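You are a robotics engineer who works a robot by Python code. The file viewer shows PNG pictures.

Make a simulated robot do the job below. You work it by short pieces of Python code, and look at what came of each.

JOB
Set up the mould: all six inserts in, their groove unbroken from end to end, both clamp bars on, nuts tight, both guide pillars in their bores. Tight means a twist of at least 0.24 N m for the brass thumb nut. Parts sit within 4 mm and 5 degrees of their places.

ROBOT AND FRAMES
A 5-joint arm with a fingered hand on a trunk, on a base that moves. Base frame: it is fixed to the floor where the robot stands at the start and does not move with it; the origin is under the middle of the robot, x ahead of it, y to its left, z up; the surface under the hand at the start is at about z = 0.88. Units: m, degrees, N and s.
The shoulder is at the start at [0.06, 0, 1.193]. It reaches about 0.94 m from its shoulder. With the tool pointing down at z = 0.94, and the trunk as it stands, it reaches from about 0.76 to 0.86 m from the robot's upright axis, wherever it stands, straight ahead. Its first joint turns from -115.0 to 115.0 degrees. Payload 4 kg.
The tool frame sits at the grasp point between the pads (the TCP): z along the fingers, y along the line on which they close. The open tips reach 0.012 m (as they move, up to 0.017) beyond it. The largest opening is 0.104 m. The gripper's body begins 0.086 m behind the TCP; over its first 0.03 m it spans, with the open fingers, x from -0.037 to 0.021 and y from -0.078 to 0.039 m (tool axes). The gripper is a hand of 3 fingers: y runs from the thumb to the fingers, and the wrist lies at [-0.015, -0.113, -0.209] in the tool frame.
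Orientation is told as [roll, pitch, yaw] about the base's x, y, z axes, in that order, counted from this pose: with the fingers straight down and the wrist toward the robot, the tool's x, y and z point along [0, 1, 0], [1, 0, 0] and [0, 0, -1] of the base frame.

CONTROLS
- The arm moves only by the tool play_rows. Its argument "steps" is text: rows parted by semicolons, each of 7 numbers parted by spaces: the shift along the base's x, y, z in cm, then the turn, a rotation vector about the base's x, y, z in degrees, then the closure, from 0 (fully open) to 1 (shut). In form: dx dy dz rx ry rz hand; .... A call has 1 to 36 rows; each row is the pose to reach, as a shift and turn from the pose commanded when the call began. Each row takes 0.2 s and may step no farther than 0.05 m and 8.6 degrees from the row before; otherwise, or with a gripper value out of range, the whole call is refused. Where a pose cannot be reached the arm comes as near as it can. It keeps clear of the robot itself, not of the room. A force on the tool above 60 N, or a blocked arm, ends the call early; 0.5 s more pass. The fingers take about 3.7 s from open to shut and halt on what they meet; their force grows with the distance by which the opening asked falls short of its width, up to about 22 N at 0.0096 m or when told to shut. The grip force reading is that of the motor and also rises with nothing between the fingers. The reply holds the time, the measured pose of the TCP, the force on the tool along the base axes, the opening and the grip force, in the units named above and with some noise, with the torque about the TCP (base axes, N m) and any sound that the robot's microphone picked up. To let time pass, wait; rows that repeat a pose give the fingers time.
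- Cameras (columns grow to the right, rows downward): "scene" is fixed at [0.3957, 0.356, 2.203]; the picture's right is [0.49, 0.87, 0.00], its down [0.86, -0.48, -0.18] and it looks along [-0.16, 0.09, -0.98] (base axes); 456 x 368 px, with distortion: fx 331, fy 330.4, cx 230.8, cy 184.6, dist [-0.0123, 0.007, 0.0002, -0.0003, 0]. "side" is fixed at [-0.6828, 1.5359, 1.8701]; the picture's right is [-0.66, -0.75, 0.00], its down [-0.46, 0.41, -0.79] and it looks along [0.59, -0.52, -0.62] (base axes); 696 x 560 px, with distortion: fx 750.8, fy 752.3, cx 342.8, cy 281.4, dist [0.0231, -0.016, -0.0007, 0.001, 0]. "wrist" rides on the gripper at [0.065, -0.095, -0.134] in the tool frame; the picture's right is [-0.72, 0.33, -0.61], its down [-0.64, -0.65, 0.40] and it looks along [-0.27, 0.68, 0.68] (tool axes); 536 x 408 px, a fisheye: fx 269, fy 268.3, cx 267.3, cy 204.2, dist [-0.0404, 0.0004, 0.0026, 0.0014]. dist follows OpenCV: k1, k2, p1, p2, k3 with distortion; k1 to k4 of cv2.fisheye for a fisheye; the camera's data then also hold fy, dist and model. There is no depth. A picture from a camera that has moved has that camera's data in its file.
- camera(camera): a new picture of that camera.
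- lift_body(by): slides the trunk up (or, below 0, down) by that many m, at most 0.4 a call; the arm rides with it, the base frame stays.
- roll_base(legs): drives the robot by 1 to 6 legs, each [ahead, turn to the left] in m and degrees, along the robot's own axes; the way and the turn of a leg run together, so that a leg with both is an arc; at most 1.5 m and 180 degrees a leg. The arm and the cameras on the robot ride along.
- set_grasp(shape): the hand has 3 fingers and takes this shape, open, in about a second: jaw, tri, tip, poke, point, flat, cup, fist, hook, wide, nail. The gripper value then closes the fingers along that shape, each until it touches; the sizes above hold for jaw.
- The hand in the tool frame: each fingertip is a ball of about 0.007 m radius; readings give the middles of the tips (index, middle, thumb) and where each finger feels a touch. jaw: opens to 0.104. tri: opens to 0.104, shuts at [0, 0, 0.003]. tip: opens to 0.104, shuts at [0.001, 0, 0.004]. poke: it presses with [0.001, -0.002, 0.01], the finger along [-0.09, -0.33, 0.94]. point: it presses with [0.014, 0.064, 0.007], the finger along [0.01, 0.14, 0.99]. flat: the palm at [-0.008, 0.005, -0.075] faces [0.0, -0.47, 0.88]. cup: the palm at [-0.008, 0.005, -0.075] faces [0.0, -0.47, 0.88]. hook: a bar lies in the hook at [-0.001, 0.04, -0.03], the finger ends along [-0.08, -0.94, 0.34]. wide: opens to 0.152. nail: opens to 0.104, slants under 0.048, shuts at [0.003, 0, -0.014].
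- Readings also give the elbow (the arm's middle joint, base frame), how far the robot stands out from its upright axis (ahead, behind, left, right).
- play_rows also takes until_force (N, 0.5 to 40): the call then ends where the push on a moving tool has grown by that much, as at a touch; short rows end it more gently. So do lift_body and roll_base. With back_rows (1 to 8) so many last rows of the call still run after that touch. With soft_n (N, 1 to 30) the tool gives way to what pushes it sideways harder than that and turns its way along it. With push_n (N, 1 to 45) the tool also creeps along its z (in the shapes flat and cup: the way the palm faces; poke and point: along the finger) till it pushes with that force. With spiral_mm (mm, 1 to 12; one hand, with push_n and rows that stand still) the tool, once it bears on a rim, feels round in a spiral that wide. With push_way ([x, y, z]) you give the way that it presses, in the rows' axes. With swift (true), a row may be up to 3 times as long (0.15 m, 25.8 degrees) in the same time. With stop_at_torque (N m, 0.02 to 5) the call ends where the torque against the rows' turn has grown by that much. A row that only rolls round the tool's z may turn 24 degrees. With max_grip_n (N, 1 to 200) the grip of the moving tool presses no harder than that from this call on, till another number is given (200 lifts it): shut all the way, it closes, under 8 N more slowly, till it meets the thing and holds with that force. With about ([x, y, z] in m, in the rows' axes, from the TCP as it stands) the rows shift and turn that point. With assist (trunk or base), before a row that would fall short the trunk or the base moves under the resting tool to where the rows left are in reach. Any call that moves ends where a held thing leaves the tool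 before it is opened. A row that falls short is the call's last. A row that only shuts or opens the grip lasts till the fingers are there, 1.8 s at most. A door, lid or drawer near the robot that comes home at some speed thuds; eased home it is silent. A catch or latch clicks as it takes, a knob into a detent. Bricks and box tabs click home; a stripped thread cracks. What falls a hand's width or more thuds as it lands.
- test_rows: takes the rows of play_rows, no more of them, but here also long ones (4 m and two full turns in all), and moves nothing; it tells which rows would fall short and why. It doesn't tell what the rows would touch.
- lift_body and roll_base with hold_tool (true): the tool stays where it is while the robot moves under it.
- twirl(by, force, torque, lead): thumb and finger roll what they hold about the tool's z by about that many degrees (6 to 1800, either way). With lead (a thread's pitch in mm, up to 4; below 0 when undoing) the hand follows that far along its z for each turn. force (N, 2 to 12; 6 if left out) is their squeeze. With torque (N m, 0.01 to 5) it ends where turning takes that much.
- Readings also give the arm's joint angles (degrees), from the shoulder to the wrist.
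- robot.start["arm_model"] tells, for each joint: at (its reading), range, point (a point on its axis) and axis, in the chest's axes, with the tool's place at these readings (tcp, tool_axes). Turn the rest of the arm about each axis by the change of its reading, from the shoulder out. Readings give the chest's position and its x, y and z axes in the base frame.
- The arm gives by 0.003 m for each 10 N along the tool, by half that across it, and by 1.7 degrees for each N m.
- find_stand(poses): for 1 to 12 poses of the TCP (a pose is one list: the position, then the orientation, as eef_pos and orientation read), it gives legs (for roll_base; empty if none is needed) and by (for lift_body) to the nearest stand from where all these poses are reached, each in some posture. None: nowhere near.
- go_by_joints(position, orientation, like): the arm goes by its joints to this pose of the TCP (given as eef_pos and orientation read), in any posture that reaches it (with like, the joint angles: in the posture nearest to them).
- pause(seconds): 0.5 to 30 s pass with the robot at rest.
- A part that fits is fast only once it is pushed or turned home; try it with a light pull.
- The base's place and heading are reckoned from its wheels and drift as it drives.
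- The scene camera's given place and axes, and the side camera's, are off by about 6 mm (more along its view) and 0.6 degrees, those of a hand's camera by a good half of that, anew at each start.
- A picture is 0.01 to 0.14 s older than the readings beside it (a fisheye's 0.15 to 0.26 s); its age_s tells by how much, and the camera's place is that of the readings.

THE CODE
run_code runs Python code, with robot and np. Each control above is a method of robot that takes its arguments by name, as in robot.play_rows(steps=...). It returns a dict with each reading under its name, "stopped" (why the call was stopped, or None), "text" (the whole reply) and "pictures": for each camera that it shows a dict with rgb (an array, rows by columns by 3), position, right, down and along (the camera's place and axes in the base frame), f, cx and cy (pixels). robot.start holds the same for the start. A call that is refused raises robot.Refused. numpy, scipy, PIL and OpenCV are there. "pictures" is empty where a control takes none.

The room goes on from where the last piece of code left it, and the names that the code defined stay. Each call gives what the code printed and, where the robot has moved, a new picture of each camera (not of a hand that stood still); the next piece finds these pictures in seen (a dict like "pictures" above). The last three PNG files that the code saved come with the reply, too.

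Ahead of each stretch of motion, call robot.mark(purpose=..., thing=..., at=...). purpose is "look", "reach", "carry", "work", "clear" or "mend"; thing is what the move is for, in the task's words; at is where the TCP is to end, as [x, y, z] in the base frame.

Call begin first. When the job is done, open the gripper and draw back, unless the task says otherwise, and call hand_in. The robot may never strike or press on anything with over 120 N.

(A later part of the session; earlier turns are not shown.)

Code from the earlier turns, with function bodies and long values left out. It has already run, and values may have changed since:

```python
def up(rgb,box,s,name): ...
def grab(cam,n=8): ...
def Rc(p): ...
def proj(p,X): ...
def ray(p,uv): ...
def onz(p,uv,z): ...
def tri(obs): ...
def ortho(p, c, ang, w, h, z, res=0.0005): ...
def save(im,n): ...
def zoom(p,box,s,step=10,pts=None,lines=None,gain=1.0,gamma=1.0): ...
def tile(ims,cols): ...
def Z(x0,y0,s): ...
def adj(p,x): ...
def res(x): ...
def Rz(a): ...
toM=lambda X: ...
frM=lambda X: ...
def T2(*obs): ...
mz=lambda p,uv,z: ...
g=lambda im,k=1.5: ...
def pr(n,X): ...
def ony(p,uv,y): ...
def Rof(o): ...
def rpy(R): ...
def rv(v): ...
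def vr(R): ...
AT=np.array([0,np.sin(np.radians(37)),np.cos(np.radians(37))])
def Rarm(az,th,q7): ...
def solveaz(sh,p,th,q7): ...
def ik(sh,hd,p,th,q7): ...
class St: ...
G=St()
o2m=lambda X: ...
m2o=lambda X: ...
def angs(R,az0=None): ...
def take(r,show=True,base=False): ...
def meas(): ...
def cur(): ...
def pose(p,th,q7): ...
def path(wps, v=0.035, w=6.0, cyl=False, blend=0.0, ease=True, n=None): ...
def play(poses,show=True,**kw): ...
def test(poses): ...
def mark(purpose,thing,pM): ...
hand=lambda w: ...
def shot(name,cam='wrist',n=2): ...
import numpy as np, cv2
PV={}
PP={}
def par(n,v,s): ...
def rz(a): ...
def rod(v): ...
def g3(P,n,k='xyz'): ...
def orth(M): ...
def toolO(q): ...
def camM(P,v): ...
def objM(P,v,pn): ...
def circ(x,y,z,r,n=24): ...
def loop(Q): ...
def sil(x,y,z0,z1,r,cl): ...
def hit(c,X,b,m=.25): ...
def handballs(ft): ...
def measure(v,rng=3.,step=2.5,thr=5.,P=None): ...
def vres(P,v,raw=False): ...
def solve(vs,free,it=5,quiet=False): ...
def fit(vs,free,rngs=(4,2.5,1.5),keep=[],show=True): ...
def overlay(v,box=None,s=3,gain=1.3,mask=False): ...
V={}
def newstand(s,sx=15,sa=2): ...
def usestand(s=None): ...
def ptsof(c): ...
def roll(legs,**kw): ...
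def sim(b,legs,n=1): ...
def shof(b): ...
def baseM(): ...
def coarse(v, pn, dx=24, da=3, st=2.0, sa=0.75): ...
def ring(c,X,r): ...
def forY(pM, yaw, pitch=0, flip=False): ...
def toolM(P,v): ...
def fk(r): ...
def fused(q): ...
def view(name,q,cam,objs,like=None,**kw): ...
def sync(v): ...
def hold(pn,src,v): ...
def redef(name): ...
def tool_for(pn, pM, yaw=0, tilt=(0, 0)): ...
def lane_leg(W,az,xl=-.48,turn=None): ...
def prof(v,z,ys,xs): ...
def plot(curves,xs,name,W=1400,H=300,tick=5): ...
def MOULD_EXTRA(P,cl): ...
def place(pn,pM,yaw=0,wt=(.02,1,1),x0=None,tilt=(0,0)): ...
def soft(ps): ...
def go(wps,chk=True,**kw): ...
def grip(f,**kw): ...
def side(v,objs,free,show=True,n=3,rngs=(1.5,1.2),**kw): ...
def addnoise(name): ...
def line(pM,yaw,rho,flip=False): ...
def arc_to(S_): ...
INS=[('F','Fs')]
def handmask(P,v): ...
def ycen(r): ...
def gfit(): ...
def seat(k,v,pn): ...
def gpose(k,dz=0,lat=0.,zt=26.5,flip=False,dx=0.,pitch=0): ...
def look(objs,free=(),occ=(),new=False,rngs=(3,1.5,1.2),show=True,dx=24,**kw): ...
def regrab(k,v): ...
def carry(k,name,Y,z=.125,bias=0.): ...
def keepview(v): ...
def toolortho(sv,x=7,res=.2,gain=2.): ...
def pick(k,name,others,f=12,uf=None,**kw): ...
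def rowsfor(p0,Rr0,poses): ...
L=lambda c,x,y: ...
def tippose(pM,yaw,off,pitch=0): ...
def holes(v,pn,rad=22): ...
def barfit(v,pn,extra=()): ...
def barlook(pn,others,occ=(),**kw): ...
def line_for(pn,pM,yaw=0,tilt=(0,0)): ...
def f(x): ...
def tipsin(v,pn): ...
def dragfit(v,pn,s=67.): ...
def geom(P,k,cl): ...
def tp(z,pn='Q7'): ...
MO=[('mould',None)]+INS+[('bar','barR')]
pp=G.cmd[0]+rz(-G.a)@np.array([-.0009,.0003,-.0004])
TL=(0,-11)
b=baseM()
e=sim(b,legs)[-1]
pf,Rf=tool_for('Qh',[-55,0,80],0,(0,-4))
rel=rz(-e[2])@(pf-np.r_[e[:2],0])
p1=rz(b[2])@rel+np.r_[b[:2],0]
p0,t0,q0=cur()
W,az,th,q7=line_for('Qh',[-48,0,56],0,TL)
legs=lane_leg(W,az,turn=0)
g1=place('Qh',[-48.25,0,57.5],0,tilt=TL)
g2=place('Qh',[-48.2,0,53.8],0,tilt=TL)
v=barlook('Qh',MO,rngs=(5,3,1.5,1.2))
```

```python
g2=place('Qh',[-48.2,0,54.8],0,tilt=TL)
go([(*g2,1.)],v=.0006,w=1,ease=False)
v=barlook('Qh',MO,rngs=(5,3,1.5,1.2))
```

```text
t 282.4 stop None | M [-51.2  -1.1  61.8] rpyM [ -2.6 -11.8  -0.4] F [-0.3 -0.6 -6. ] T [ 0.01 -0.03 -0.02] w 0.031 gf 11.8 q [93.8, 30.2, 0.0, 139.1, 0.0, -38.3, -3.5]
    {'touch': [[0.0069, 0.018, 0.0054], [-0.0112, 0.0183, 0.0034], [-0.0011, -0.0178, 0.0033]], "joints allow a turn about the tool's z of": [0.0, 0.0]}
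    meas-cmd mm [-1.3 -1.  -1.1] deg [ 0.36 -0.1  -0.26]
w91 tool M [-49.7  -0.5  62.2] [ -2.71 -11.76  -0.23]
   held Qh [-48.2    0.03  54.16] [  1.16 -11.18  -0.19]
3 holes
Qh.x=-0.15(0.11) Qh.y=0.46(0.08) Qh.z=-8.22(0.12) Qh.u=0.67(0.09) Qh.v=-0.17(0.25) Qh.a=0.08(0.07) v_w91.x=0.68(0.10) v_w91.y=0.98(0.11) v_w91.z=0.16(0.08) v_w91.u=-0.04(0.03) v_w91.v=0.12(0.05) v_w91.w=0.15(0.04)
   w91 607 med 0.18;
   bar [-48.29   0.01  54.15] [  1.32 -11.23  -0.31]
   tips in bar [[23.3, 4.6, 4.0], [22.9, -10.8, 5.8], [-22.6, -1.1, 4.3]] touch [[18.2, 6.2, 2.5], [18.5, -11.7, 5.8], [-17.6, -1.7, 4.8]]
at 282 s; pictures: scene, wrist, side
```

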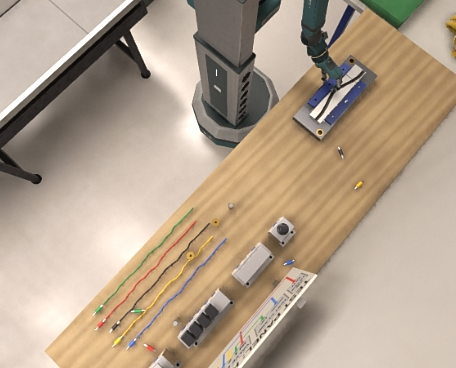

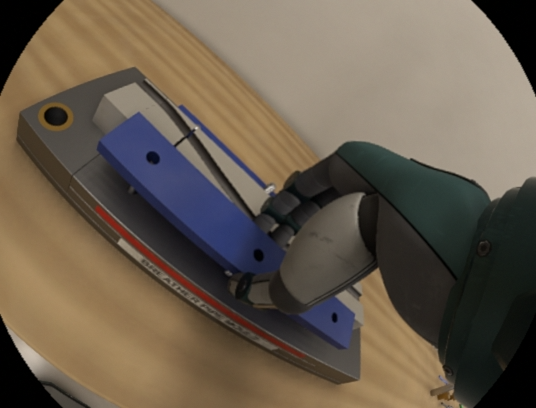

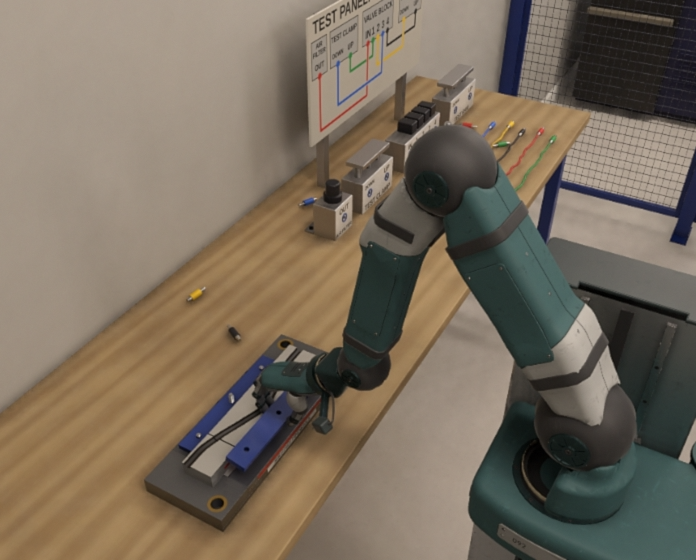

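```python
mark('clear','front clamp bar',[-.03,0,.11])
play([(*G.cmd,hand(.046))]);print(G.r['text'])
for c_,e_,s_ in zip('xyzuva',(-48,0,29.8,0,0,0),(2,2,3,2,2,2)): par('barF.'+c_,e_,s_)
v=look([('bar','barF')]+MO,['barF.*']);save(overlay(v,s=2.4),'b.png')
```

```text
t 283.6 stop None | M [-51.5  -2.1  62.3] rpyM [ -2.6 -11.8  -0.3] F [-0.5  0.8 -0.6] T [-0.01  0.01  0.04] w 0.0447 gf 0.0 q [93.8, 30.3, 0.0, 139.0, 0.0, -38.2, -3.6]
    {'mean force': [-0.15, -0.03, -0.97], "joints allow a turn about the tool's z of": [0.0, 0.0]}
    meas-cmd mm [-1.2 -2.1  0.1] deg [ 0.11  0.   -0.07]
time: 283.6
eef_pos: [0.0262, 1.0517, 0.9434]
orientation: [-2.6, -11.8, 19.2]
force: [-0.7, 0.6, -0.6]
mean force: [-0.15, -0.03, -0.97]
ft_torque: [-0.01, 0.01, 0.04]
gripper_width: 0.0447
grasp_force: 0.0
shape: jaw
fingertips: [[0.006, 0.0304, 0.0038], [-0.0104, 0.03, 0.0043], [0.0006, -0.031, 0.0026]]
joint angles: [93.8, 30.3, 0.0, 139.0, 0.0, -38.2, -3.6]
elbow: [-0.215, 0.9682, 1.4683]
joints allow a turn about the tool's z of: [0.0, 0.0]
trunk travel left (down, up): [-0.706, 0.284]
robot x, y, heading: [-0.3901, 0.8566, 110.0]
stands out: [0.286, 0.286, 0.326, 0.517]
chest position: [-0.3904, 0.8548, 1.1913]
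chest axes: [[-0.3426, 0.9395, 0.0], [-0.9395, -0.3426, 0.0], [0.0, 0.0, 1.0]]
barF.x=-47.31(0.19) barF.y=-0.75(0.14) barF.z=29.67(0.18) barF.u=-0.16(0.13) barF.v=-0.54(0.26) barF.a=0.05(0.12) v_w92.x=1.05(0.08) v_w92.y=1.47(0.07) v_w92.z=0.18(0.07) v_w92.u=-0.01(0.03) v_w92.v=0.06(0.05) v_w92.w=0.04(0.03)
   w92 803 med 0.18;
w92 tool M [-49.4  -0.4  62.2] [ -2.7  -11.8   -0.27]
at 284 s; pictures: scene, wrist, side, b.png
```

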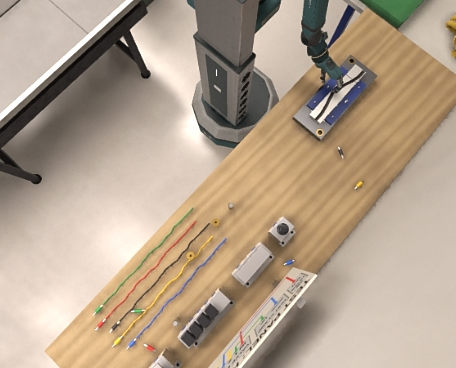

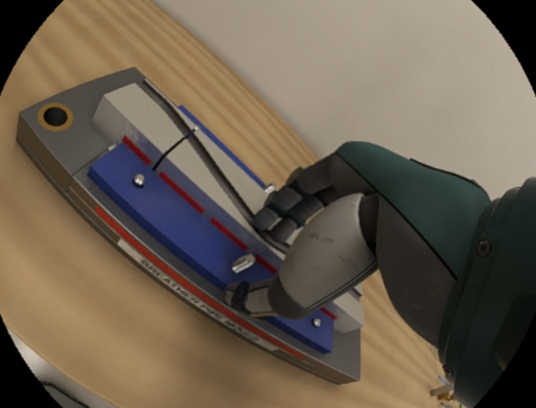

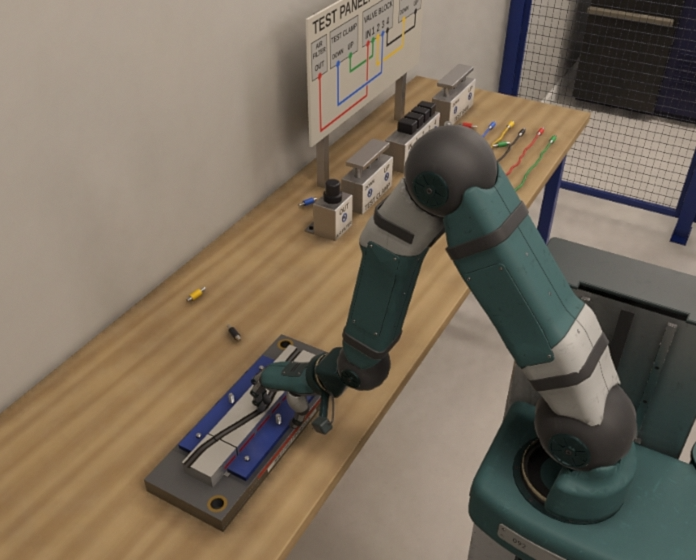

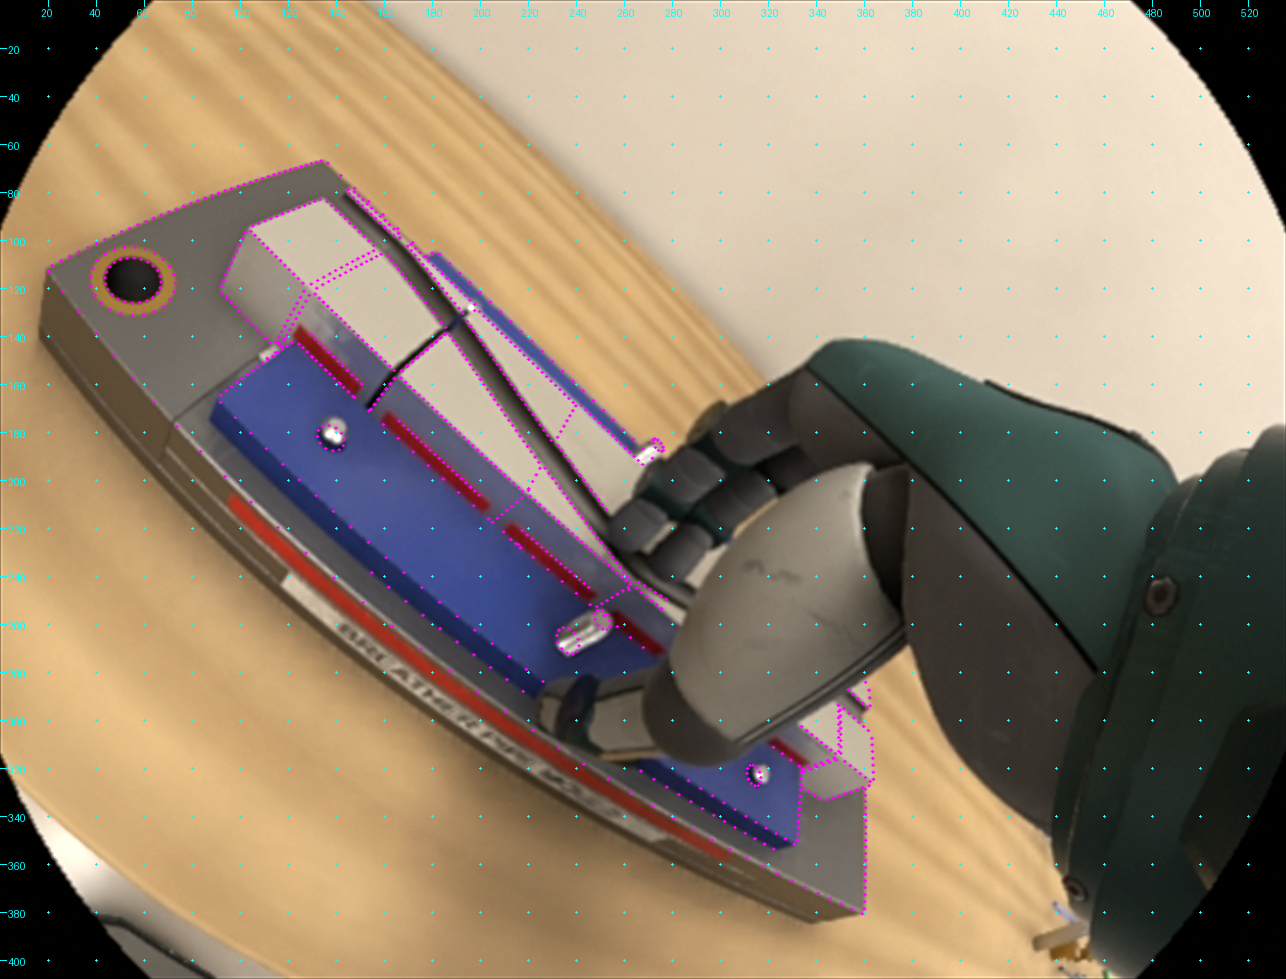

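```python
MO=[('mould',None)]+INS+[('bar','barR'),('bar','barF')]
b=baseM();legs=[[-.35,6],[-.07,-42]];e=sim(b,legs)[-1];S_=shof(e);print(e,S_)
for nm,P_ in dict(nut1=g3(PV,'nut1'),nut2=g3(PV,'nut2'),pil1=g3(PV,'pil1'),pil2=g3(PV,'pil2'),sr=[48,0,0],sf=[-48,0,0],b1=[-52,174,0],b2=[52,-174,0]).items():
    d=np.array(P_[:2])/1000-S_;print(nm,round(np.hypot(*d),3),round(np.degrees(np.arctan2(d[1],d[0])),1),round(e[2]-np.degrees(np.arctan2(d[1],d[0])),1))
TH0=np.degrees(np.arccos(-AT[2]));print(TH0)
pf=g3(PV,'nut1')/1000+[0,0,.112];rel=rz(-e[2])@(pf-np.r_[e[:2],0]);p1=rz(b[2])@rel+np.r_[b[:2],0];print(p1)
mark('clear','front clamp bar',p1)
p0,t0,q0=cur()
go([(p0+[0,0,.03],t0+3,q0,G.h),(m2o(p1),TH0,0,hand(.07))],v=.02,w=4,blend=.025)
mark('reach','brass thumb nut',g3(PV,'nut1')/1000+[0,0,.03])
take(robot.set_grasp(shape='tip'));G.h=0.
roll(legs)
OB=[('nut','nut1'),('nut','nut2'),('pillar','pil1'),('pillar','pil2')]
v=look(OB,[],new=True);save(overlay(v,s=2.4),'a.png');print(G.r['fingertips'])
```

```text
[-0.5057 -0.4639 54.5084] [-0.4709 -0.4151]
nut1 0.557 -35.2 89.7
nut2 0.671 -45.6 100.1
pil1 0.514 -27.3 81.8
pil2 0.908 -49.0 103.6
sr 0.664 38.7 15.8
sf 0.593 44.5 10.0
b1 0.723 54.6 -0.1
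b2 0.576 24.8 29.8
143.0
[0.0459 0.0192 0.112 ]
t 285.8 stop None | M [ 45.4  17.9 110.2] rpyM [-0.1 -0.2 -0.9] F [-0.5 -0.1 -0.7] T [-0.01  0.   -0.03] w 0.0699 gf 0.1 q [91.5, 30.4, 0.0, 113.8, 0.0, -1.6, -0.3]
    {"joints allow a turn about the tool's z of": [0.0, 0.0]}
    meas-cmd mm [-0.1 -1.4 -1.8] deg [-0.03 -0.22 -0.1 ]
t 286.7 stop None | M [ 45.1  17.8 110.4] rpyM [-0.2 -0.5 -0.8] F [ 0.5  0.3 -0.1] T [-0.01  0.03 -0.01] w 0.0895 gf 0.1 q [91.5, 30.4, 0.0, 114.0, 0.0, -1.7, -0.3]
t 291.4 stop None | M [ -17.5 -733.8  110.6] rpyM [ -0.1  -0.3 -36.5] F [ 0.1 -0.5  0. ] T [0.   0.01 0.01] w 0.0928 gf 0.1 q [91.5, 30.3, 0.0, 114.0, 0.0, -1.6, -0.2]
    base M [-0.507 -0.463 54.844] shoulder M [-0.472 -0.414  0.311]
coarse sw93 [ 0.56 -2.   -6.    0.  ]
sw93.x=-19.65(0.93) sw93.y=-739.59(0.92) sw93.a=-19.85(0.21) sw93.z=0.02(0.29) v_w93.x=-0.01(0.90) v_w93.y=-0.02(0.90) v_w93.z=0.19(0.52) v_w93.u=-0.03(0.12) v_w93.v=0.01(0.13) v_w93.w=-0.00(0.13)
   w93 54 med 0.08;
w93 tool M [ -19.  -739.2  110.7] [ -0.11  -0.33 -36.81]
[[0.0002, 0.0582, 0.0027], [-0.0093, -0.0036, -0.0479], [-0.001, -0.0596, 0.0009]]
at 293 s; pictures: scene, wrist, side, a.png
```

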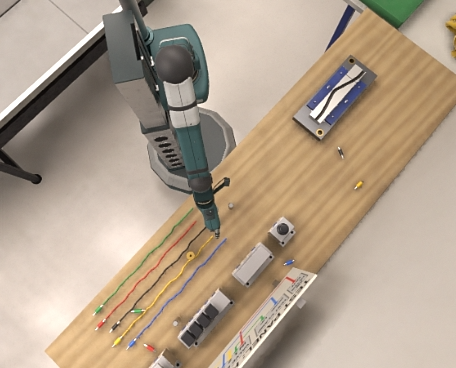

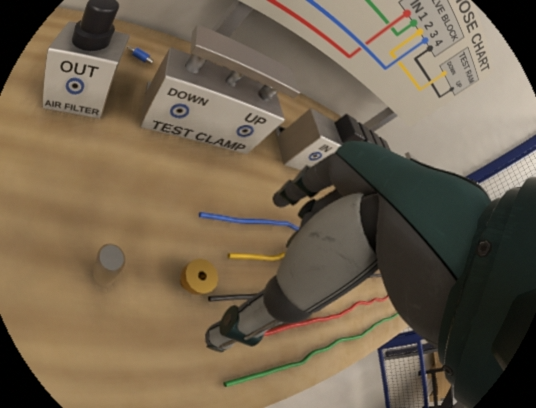

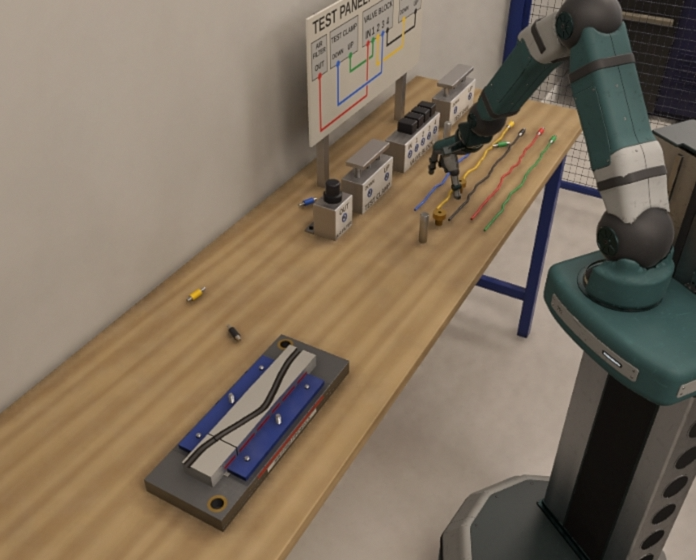

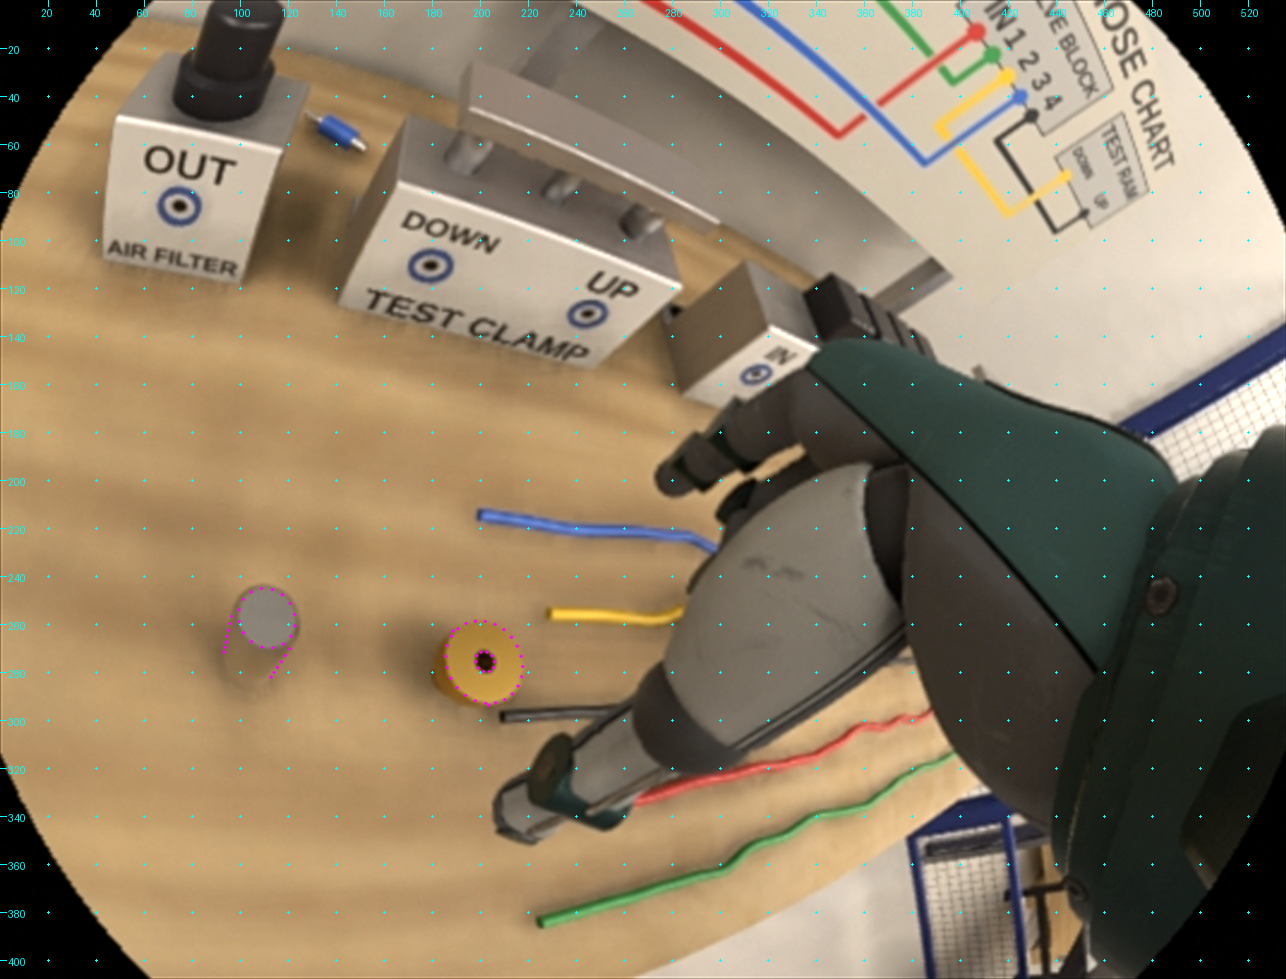

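```python
def vert(pM_mm,off=(0,0,0)):
    p=m2o(np.array(pM_mm,float)/1000)
    for i in range(2): p=m2o(np.array(pM_mm,float)/1000)-pose(p,TH0,0)[1]@np.array(off)/1000
    return p,TH0,0.
NOFF=(0.5,-.5,3.5)
g1=vert(g3(PV,'nut1')+[0,0,55],NOFF);g2=vert(g3(PV,'nut1')+[0,0,26.5],NOFF)
go([(*g1,hand(.058)),(*g2,hand(.042))],v=.012,w=3,blend=.02)
v=look(OB,[],rngs=(6,3,1.5,1.2));tipsin(v,'nut1');save(overlay(v,s=2.4),'a.png');print(G.r['fingertips'])
```

```text
t 298.2 stop None | M [ -15.4 -737.3   28.5] rpyM [ -0.   -0.2 -36.5] F [-1.   0.5 -0.9] T [-0.   -0.01  0.01] w 0.0421 gf 0.0 q [91.1, 41.6, 0.0, 112.5, 0.0, -11.3, 0.1]
    {"joints allow a turn about the tool's z of": [0.0, 0.0]}
    meas-cmd mm [ 0.8 -0.4 -1.5] deg [-0.06 -0.19  0.01]
v_w94.x=-0.00(0.13) v_w94.y=0.66(0.14) v_w94.z=-0.18(0.26) v_w94.u=-0.12(0.10) v_w94.v=-0.02(0.11) v_w94.w=-0.02(0.09)
   w94 59 med 0.19;
w94 tool M [ -15.7 -735.8   28.6] [ -0.02  -0.32 -36.61]
tool [ -15.71 -735.76   28.64] [ -0.02  -0.32 -36.61] tips in nut1 [[22.4, -16.4, 25.0], [-8.0, -4.7, 75.4], [-23.3, 17.6, 25.6]]
[[-0.0002, 0.0275, 0.0038], [-0.009, -0.0036, -0.0468], [-0.0002, -0.0295, 0.0029]]
at 298 s; pictures: scene, wrist, side, a.png
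```

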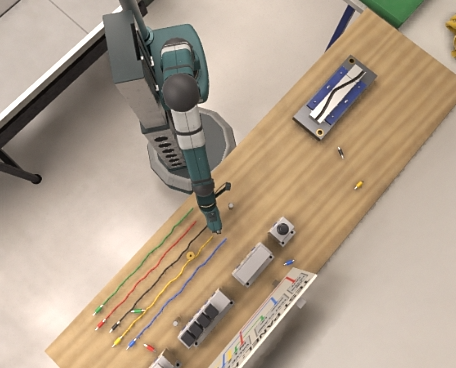

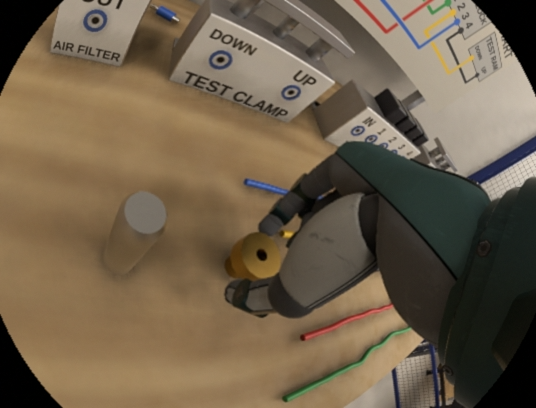

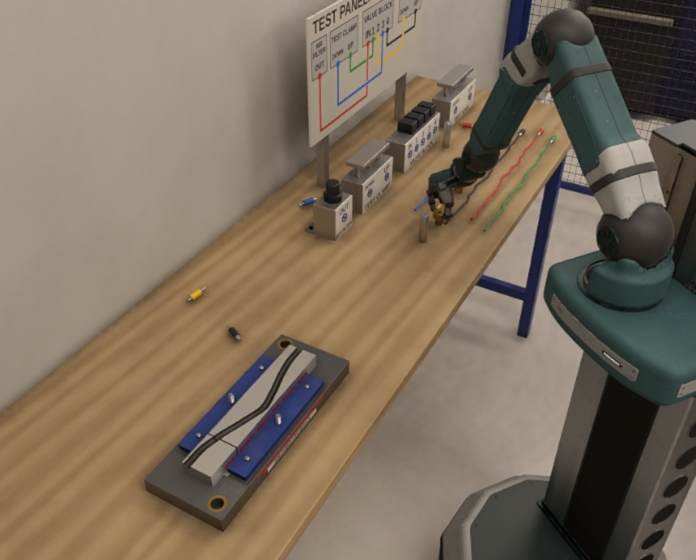

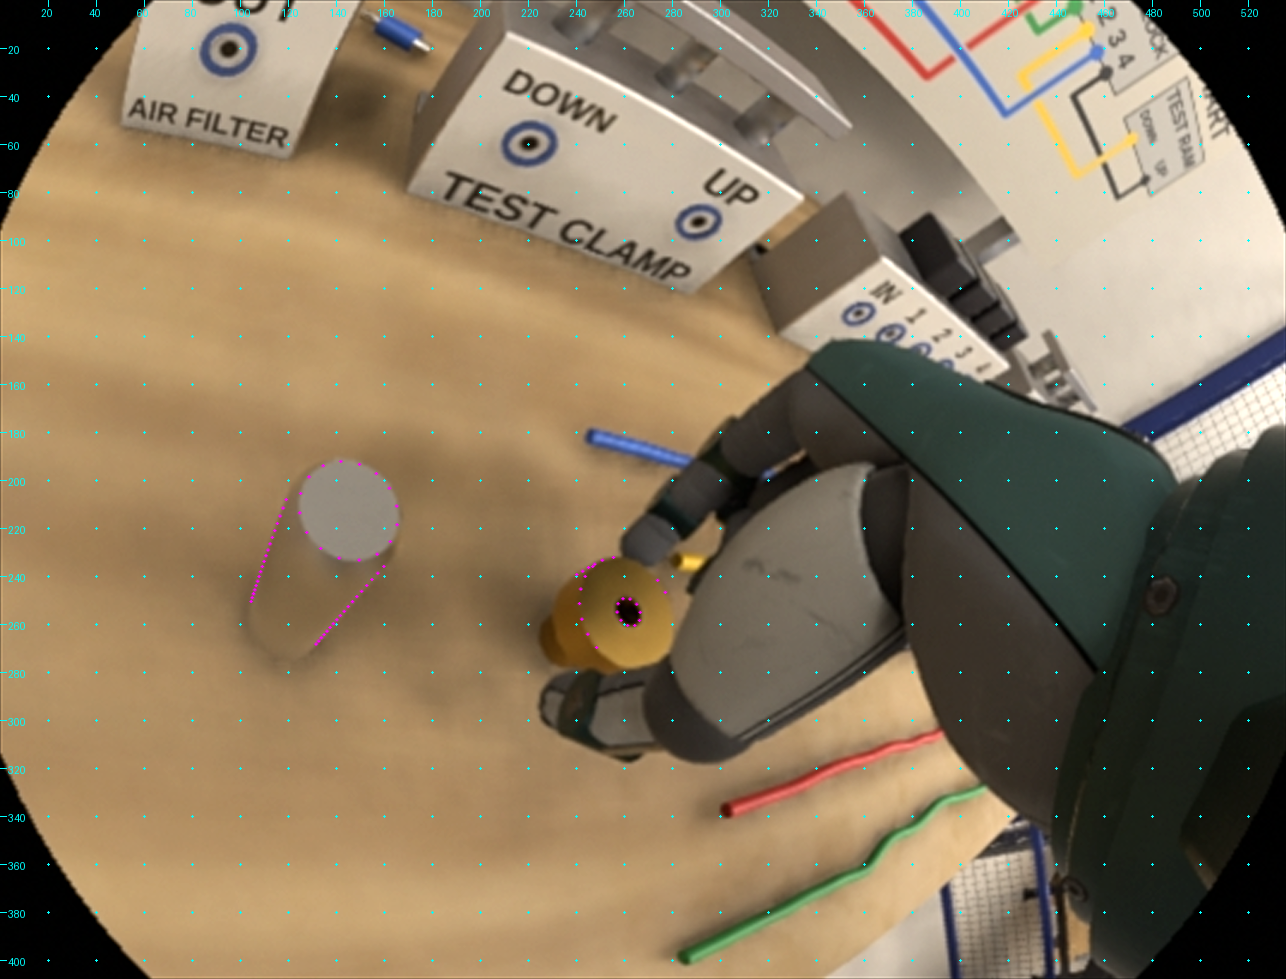

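```python
par('n.z0',-1.8,1);par('p.z0',-1.8,.5)
geom1=geom
def geom(P,k,cl):
    if k=='nut':
        E=circ(0,0,P['n.H'],P['n.R'],48)+circ(0,0,P['n.H'],P['n.h'],14)+sil(0,0,P['n.z0'],P['n.z'],P['n.r'],cl)+sil(0,0,P['n.z'],P['n.H'],P['n.R'],cl)+circ(0,0,P['n.z'],P['n.R'],48)+circ(0,0,P['n.z0'],P['n.r'],30)
        return np.array(E,float),[('c',P['n.R'],P['n.z'],P['n.H']),('c',P['n.r'],P['n.z0'],P['n.z'])]
    return geom1(P,k,cl)
handmask0=handmask
def handmask(P,v):
    M=handmask0(P,v)
    if v['cam']=='wrist' and any(k=='nut' for k,_ in v['objs']):
        im=v['pic']['avg'];br=((im[...,2]<.42*im[...,0])&(im[...,0]>45)).astype(np.uint8);br[:,330:]=0
        br=cv2.morphologyEx(cv2.morphologyEx(br,cv2.MORPH_OPEN,np.ones((3,3))),cv2.MORPH_CLOSE,cv2.getStructuringElement(2,(13,13)))
        br=cv2.dilate(br,cv2.getStructuringElement(2,(5,5)));br[:4]=0;br[:,:4]=0;br[-4:]=0;M[br>0]=0
    return M
for n_ in 'HRhzr': par('n.'+n_,PV['n.'+n_],1)
vs=[V[k] for k in('w70','w72','w73','w76','w77','w78','w79','w93','w94')]
fit(vs,['n.*','nut1.*','nut2.*','pil1.*','p.H','p.r','p.t','v_w93.*','v_w94.*'],(2.5,1.5,1.2));sync(v);tipsin(v,'nut1')
save(tile([overlay(v,(210,215,300,300),8),overlay(V['w78'],(225,105,315,190),8)],2),'a.png')
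```

```text
n.H=31.08(0.07) n.R=15.65(0.02) n.h=3.87(0.04) n.z=18.12(0.10) n.r=8.72(0.05) p.H=73.33(0.22) p.r=9.77(0.07) p.t=8.14(0.07) nut1.x=-16.23(0.09) nut1.y=-736.00(0.08) nut2.x=-1.71(0.10) nut2.y=-894.51(0.03) pil1.x=-14.38(0.17) pil1.y=-650.90(0.20) v_w93.x=0.09(0.22) v_w93.y=-0.63(0.27) v_w93.z=-0.75(0.53) v_w93.u=-0.01(0.12) v_w93.v=0.00(0.12) v_w93.w=0.03(0.11) v_w94.x=0.18(0.14) v_w94.y=-0.06(0.27) v_w94.z=-0.94(0.34) v_w94.u=-0.03(0.10) v_w94.v=0.03(0.11) v_w94.w=-0.02(0.10) n.z0=-1.91(0.11)
   w70 351 med 0.07;   w72 375 med 0.07;   w73 333 med 0.07;   w76 356 med 0.07;   w77 400 med 0.09;   w78 385 med 0.08;   w79 395 med 0.08;   w93 111 med 0.09;   w94 128 med 0.16;
tool [ -15.53 -736.49   27.88] [  0.02  -0.22 -36.61] tips in nut1 [[22.7, -17.1, 24.2], [-7.7, -5.5, 74.7], [-23.1, 16.9, 24.9]]
at 298 s; pictures: a.png
```

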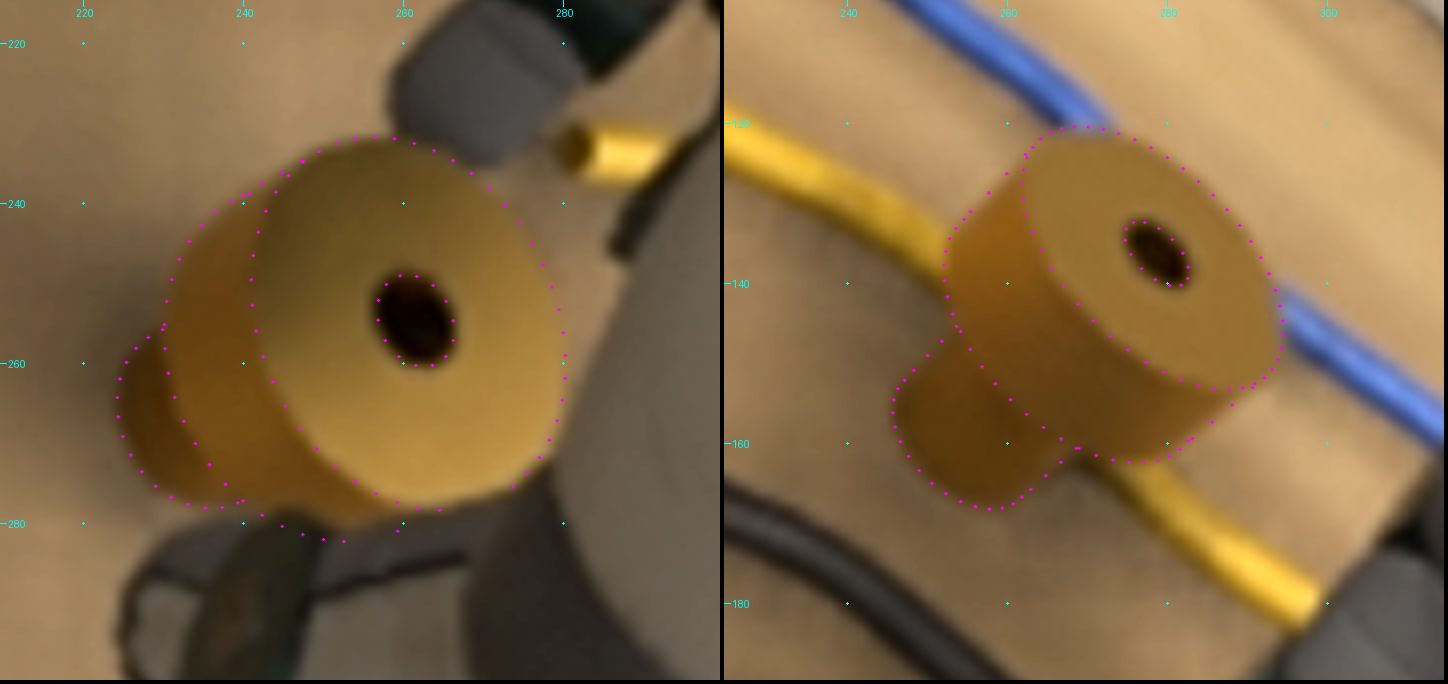

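```python
pp=G.cmd[0]+[0,0,.0012]
play([(pp,G.cmd[1],hand(.037)),(pp,G.cmd[1],1.0)],max_grip_n=8);print(G.r['fingertips'])
for c_,e_,s_ in zip('xyzuv',(*g3(PV,'nut1'),0,0),(1,1,.2,1,1)): par('N1.'+c_,e_,s_)
v=look([('nut','N1'),('pillar','pil1')],['N1.*']);tipsin(v,'N1');hold('Nh','N1',v);PV.pop('Nh.a');PP.pop('Nh.a')
assert G.r['touch'][0] and G.r['touch'][2]
mark('carry','brass thumb nut',[.048,0,.075])
p0,t0,q0=cur();g1=vert([45,-10,135]);g2=vert([48,0,112])
go([(p0+[0,0,.112],TH0,0,1.),(*g1,1.),(*g2,1.)],v=.04,w=5,cyl=True,blend=.03)
v=look([('nut','Nh')]+MO,['Nh.*'],new=True,dx=12);save(overlay(v,s=2.4),'a.png')
```

```text
t 299.9 stop None | M [ -16.6 -735.9   29.9] rpyM [ -0.   -0.2 -36.5] F [0.5 0.2 0.1] T [ 0.    0.   -0.02] w 0.0269 gf 7.7 q [91.1, 41.5, 0.0, 112.5, 0.0, -11.2, 0.1]
    {'touch': [[0.0004, 0.016, 0.0039], None, [0.0008, -0.0151, 0.0033]], "joints allow a turn about the tool's z of": [0.0, 0.0]}
    meas-cmd mm [-1.2  0.2  0.8] deg [-0.01  0.03  0.07]
[[-0.0003, 0.0211, 0.0039], [-0.0093, -0.0049, -0.0528], [0.0002, -0.0197, 0.0031]]
N1.x=-15.68(0.32) N1.y=-736.34(0.32) N1.z=0.03(0.19) N1.u=0.89(0.37) N1.v=1.36(0.45) v_w95.x=0.70(0.27) v_w95.y=-0.65(0.14) v_w95.z=-1.73(0.39) v_w95.u=-0.00(0.11) v_w95.v=-0.01(0.12) v_w95.w=-0.01(0.13)
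   w95 113 med 0.17;
w95 tool M [ -15.4 -736.6   28.5] [  0.03  -0.27 -36.6 ]
tool [ -15.44 -736.64   28.54] [  0.03  -0.27 -36.6 ] tips in N1 [[16.4, -12.7, 25.3], [-11.4, -3.5, 81.1], [-16.0, 12.0, 24.8]]
t 305.6 stop None | M [ 47.8   1.1 115.8] rpyM [ 0.   0.2 37.6] F [-0.5  0.9 -1.7] T [-0.01  0.01  0.01] w 0.026 gf 8.1 q [17.0, 43.8, 0.0, 87.5, 0.0, 11.9, 0.0]
    {'touch': [[-0.0007, 0.016, 0.0045], None, [-0.0006, -0.0135, 0.0028]], "joints allow a turn about the tool's z of": [0.0, 0.0]}
    meas-cmd mm [-0.6  1.   3.8] deg [-0.17  0.11  0.15]
coarse sw96 [ 0.58  2.   -2.    0.  ]
Nh.x=0.30(0.25) Nh.y=0.39(0.38) Nh.z=-29.15(0.47) Nh.u=1.33(0.41) Nh.v=-0.13(0.42) sw96.x=49.69(0.90) sw96.y=-0.61(0.90) sw96.a=-19.76(0.13) sw96.z=-0.08(0.28) v_w96.x=0.01(0.90) v_w96.y=-0.00(0.90) v_w96.z=-0.74(0.30) v_w96.u=0.03(0.04) v_w96.v=-0.11(0.06) v_w96.w=0.00(0.13)
   w96 1006 med 0.19;
w96 tool M [ 48.7   0.3 114.7] [-0.06  0.06 37.65]
   held Nh [47.69  0.01 85.55] [ 1.    2.84 74.22]
at 306 s; pictures: scene, wrist, side, a.png
```

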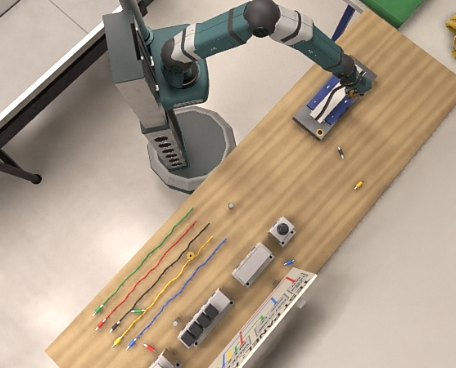

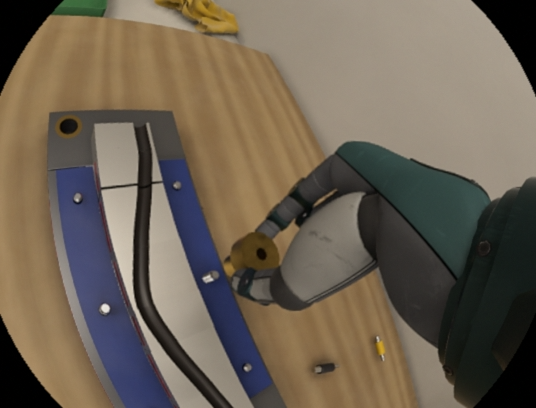

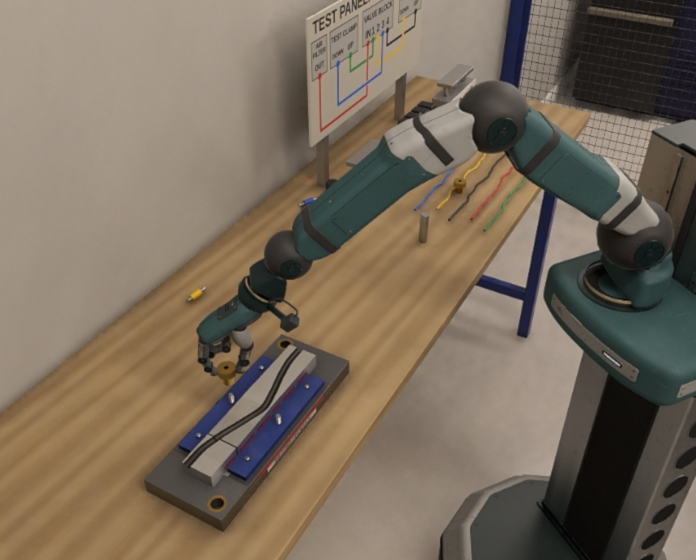

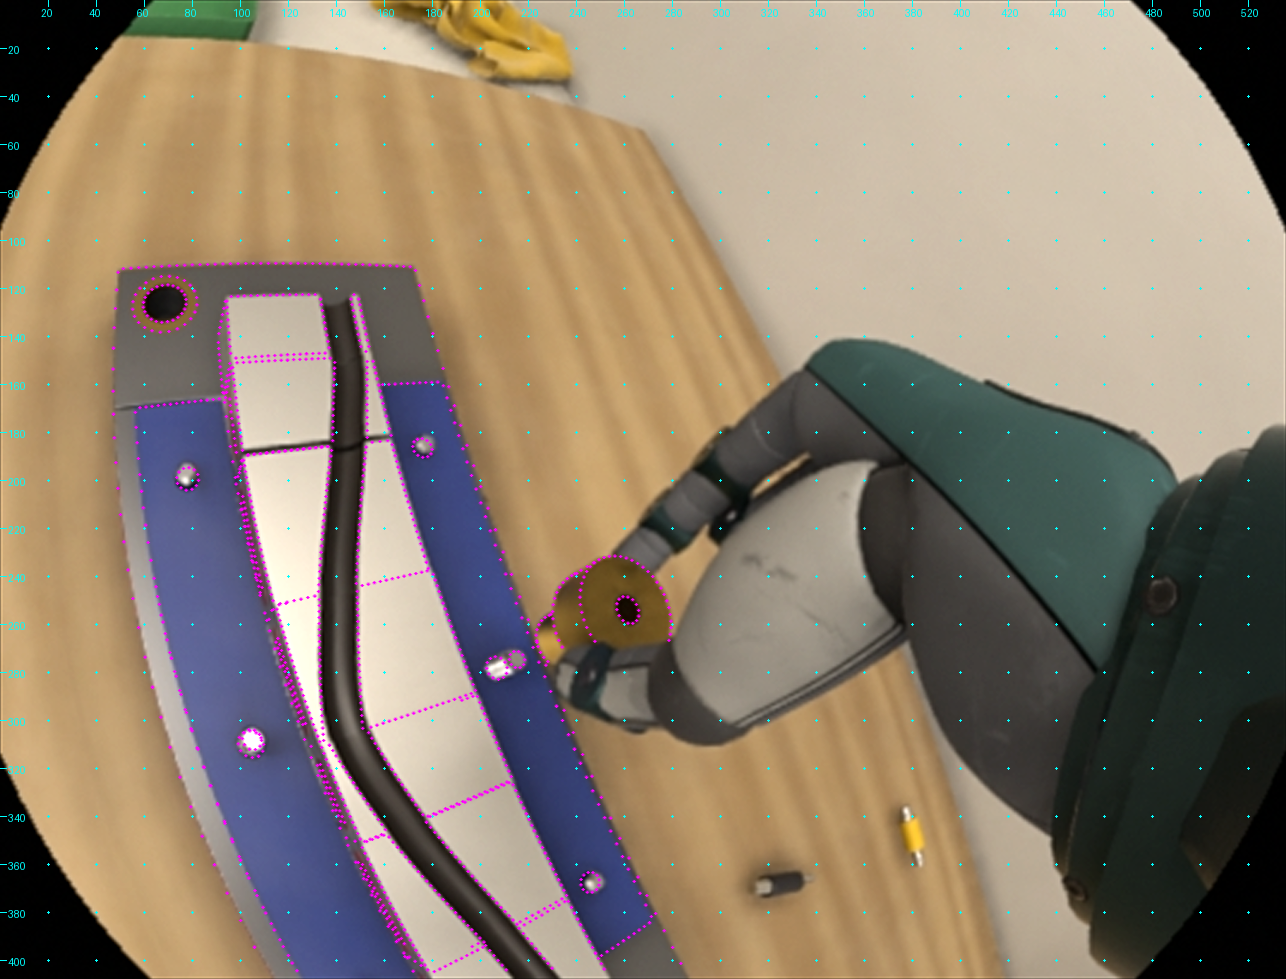

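```python
def rep(v,pn,z0='n.z0',zg=25):
    p,R=objM(PV,v,pn);tp_,tR=toolM(PV,v);print('  bottom',np.round(p+R@[0,0,PV[z0]],2),'axis lean deg',np.round(np.degrees(R[:2,2]),2),'grip centre in tool',np.round((p+R@[0,0,zg]-tp_)@tR,2),'axis in tool',np.round(np.degrees((R[:,2]@tR)[:2]),2))
rep(v,'Nh');print(G.r['fingertips'])
sv=side(v,[('nut','Nh')]+MO,['Nh.*']);rep(v,'Nh')
save(tile([overlay(v,(205,215,295,300),8),overlay(sv,(200,345,260,415),10)],2),'a.png')
```

```text
bottom [47.61 -0.01 83.64] axis lean deg [2.67 0.85] grip centre in tool [-0.02  0.17  4.16] axis in tool [-1.02  2.57]
[[-0.0003, 0.0211, 0.0039], [-0.009, -0.0027, -0.0585], [0.0002, -0.0197, 0.0031]]
Nh.x=0.40(0.16) Nh.y=0.36(0.21) Nh.z=-29.30(0.22) Nh.u=1.73(0.37) Nh.v=-0.14(0.36) v_w96.x=0.02(0.07) v_w96.y=-0.01(0.08) v_w96.z=-0.71(0.10) v_w96.u=0.02(0.04) v_w96.v=-0.10(0.06) v_w96.w=-0.00(0.02)
   w96 1006 med 0.19;   sdw96 790 med 0.17;
   held (with side) Nh [47.75  0.09 85.43] [ 1.35  3.11 74.21]
  bottom [47.65  0.06 83.53] axis lean deg [3.07 0.74] grip centre in tool [-0.13  0.37  4.32] axis in tool [-1.34  2.81]
at 306 s; pictures: a.png
```

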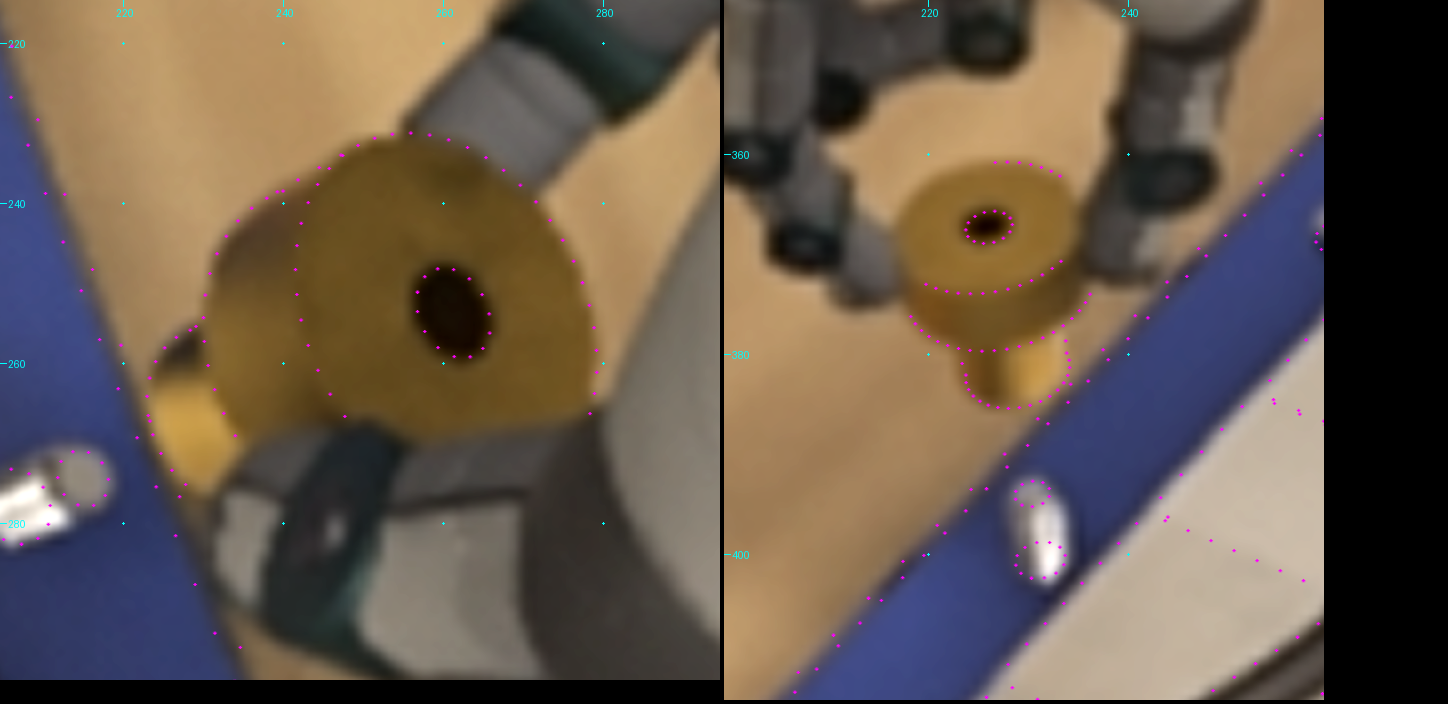

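```python
geom2=geom
def geom(P,k,cl):
    if k=='stud': return np.array(circ(0,0,0,P['s.r'],16)+sil(0,0,-14,0,P['s.r'],cl),float),[('c',P['s.r'],-16,0)]
    return geom2(P,k,cl)
par('s.r',3.6,.5)
for nm,sx in(('stR',48),('stF',-48)):
    for c_,e_ in zip('xyz',(sx,0,54)): par(nm+'.'+c_,e_,1)
vs=[]
for k in('w47','w48','w49','w61','w63','w64','w69','w82','w84','w89','w92','w96'):
    w_=dict(V[k]);w_['occ']=[o for o in V[k]['objs'] if o[1] not in('Ph','Qh')];w_['objs']=[('stud','stF')]*(k!='w89')+[('stud','stR')]*(k not in('w61','w63','w64'));vs.append(w_)
fit(vs,['s.r','stR.*','stF.*'],(1.5,1.2,1.))
ims=[]
for w_ in vs:
    for _,pn in w_['objs']:
        q=proj(camM(PV,w_),g3(PV,pn)).astype(int);ims.append(overlay(w_,(q[0]-16,q[1]-12,q[0]+14,q[1]+18),9,gain=1.1))
save(tile(ims,7),'a.png')
```

```text
s.r=2.99(0.03) stR.x=48.26(0.07) stR.y=-0.19(0.07) stR.z=53.93(0.10) stF.x=-47.80(0.06) stF.y=-0.24(0.07) stF.z=54.31(0.11)
   w47 26 med 0.21;   w48 36 med 0.13;   w49 39 med 0.24;   w61 16 med 0.32;   w63 22 med 0.15;   w64 20 med 0.16;   w69 25 med 0.45;   w82 36 med 0.53;   w84 18 med 0.49;   w89 16 med 0.22;   w92 31 med 0.23;   w96 35 med 0.22;
at 306 s; pictures: a.png
```

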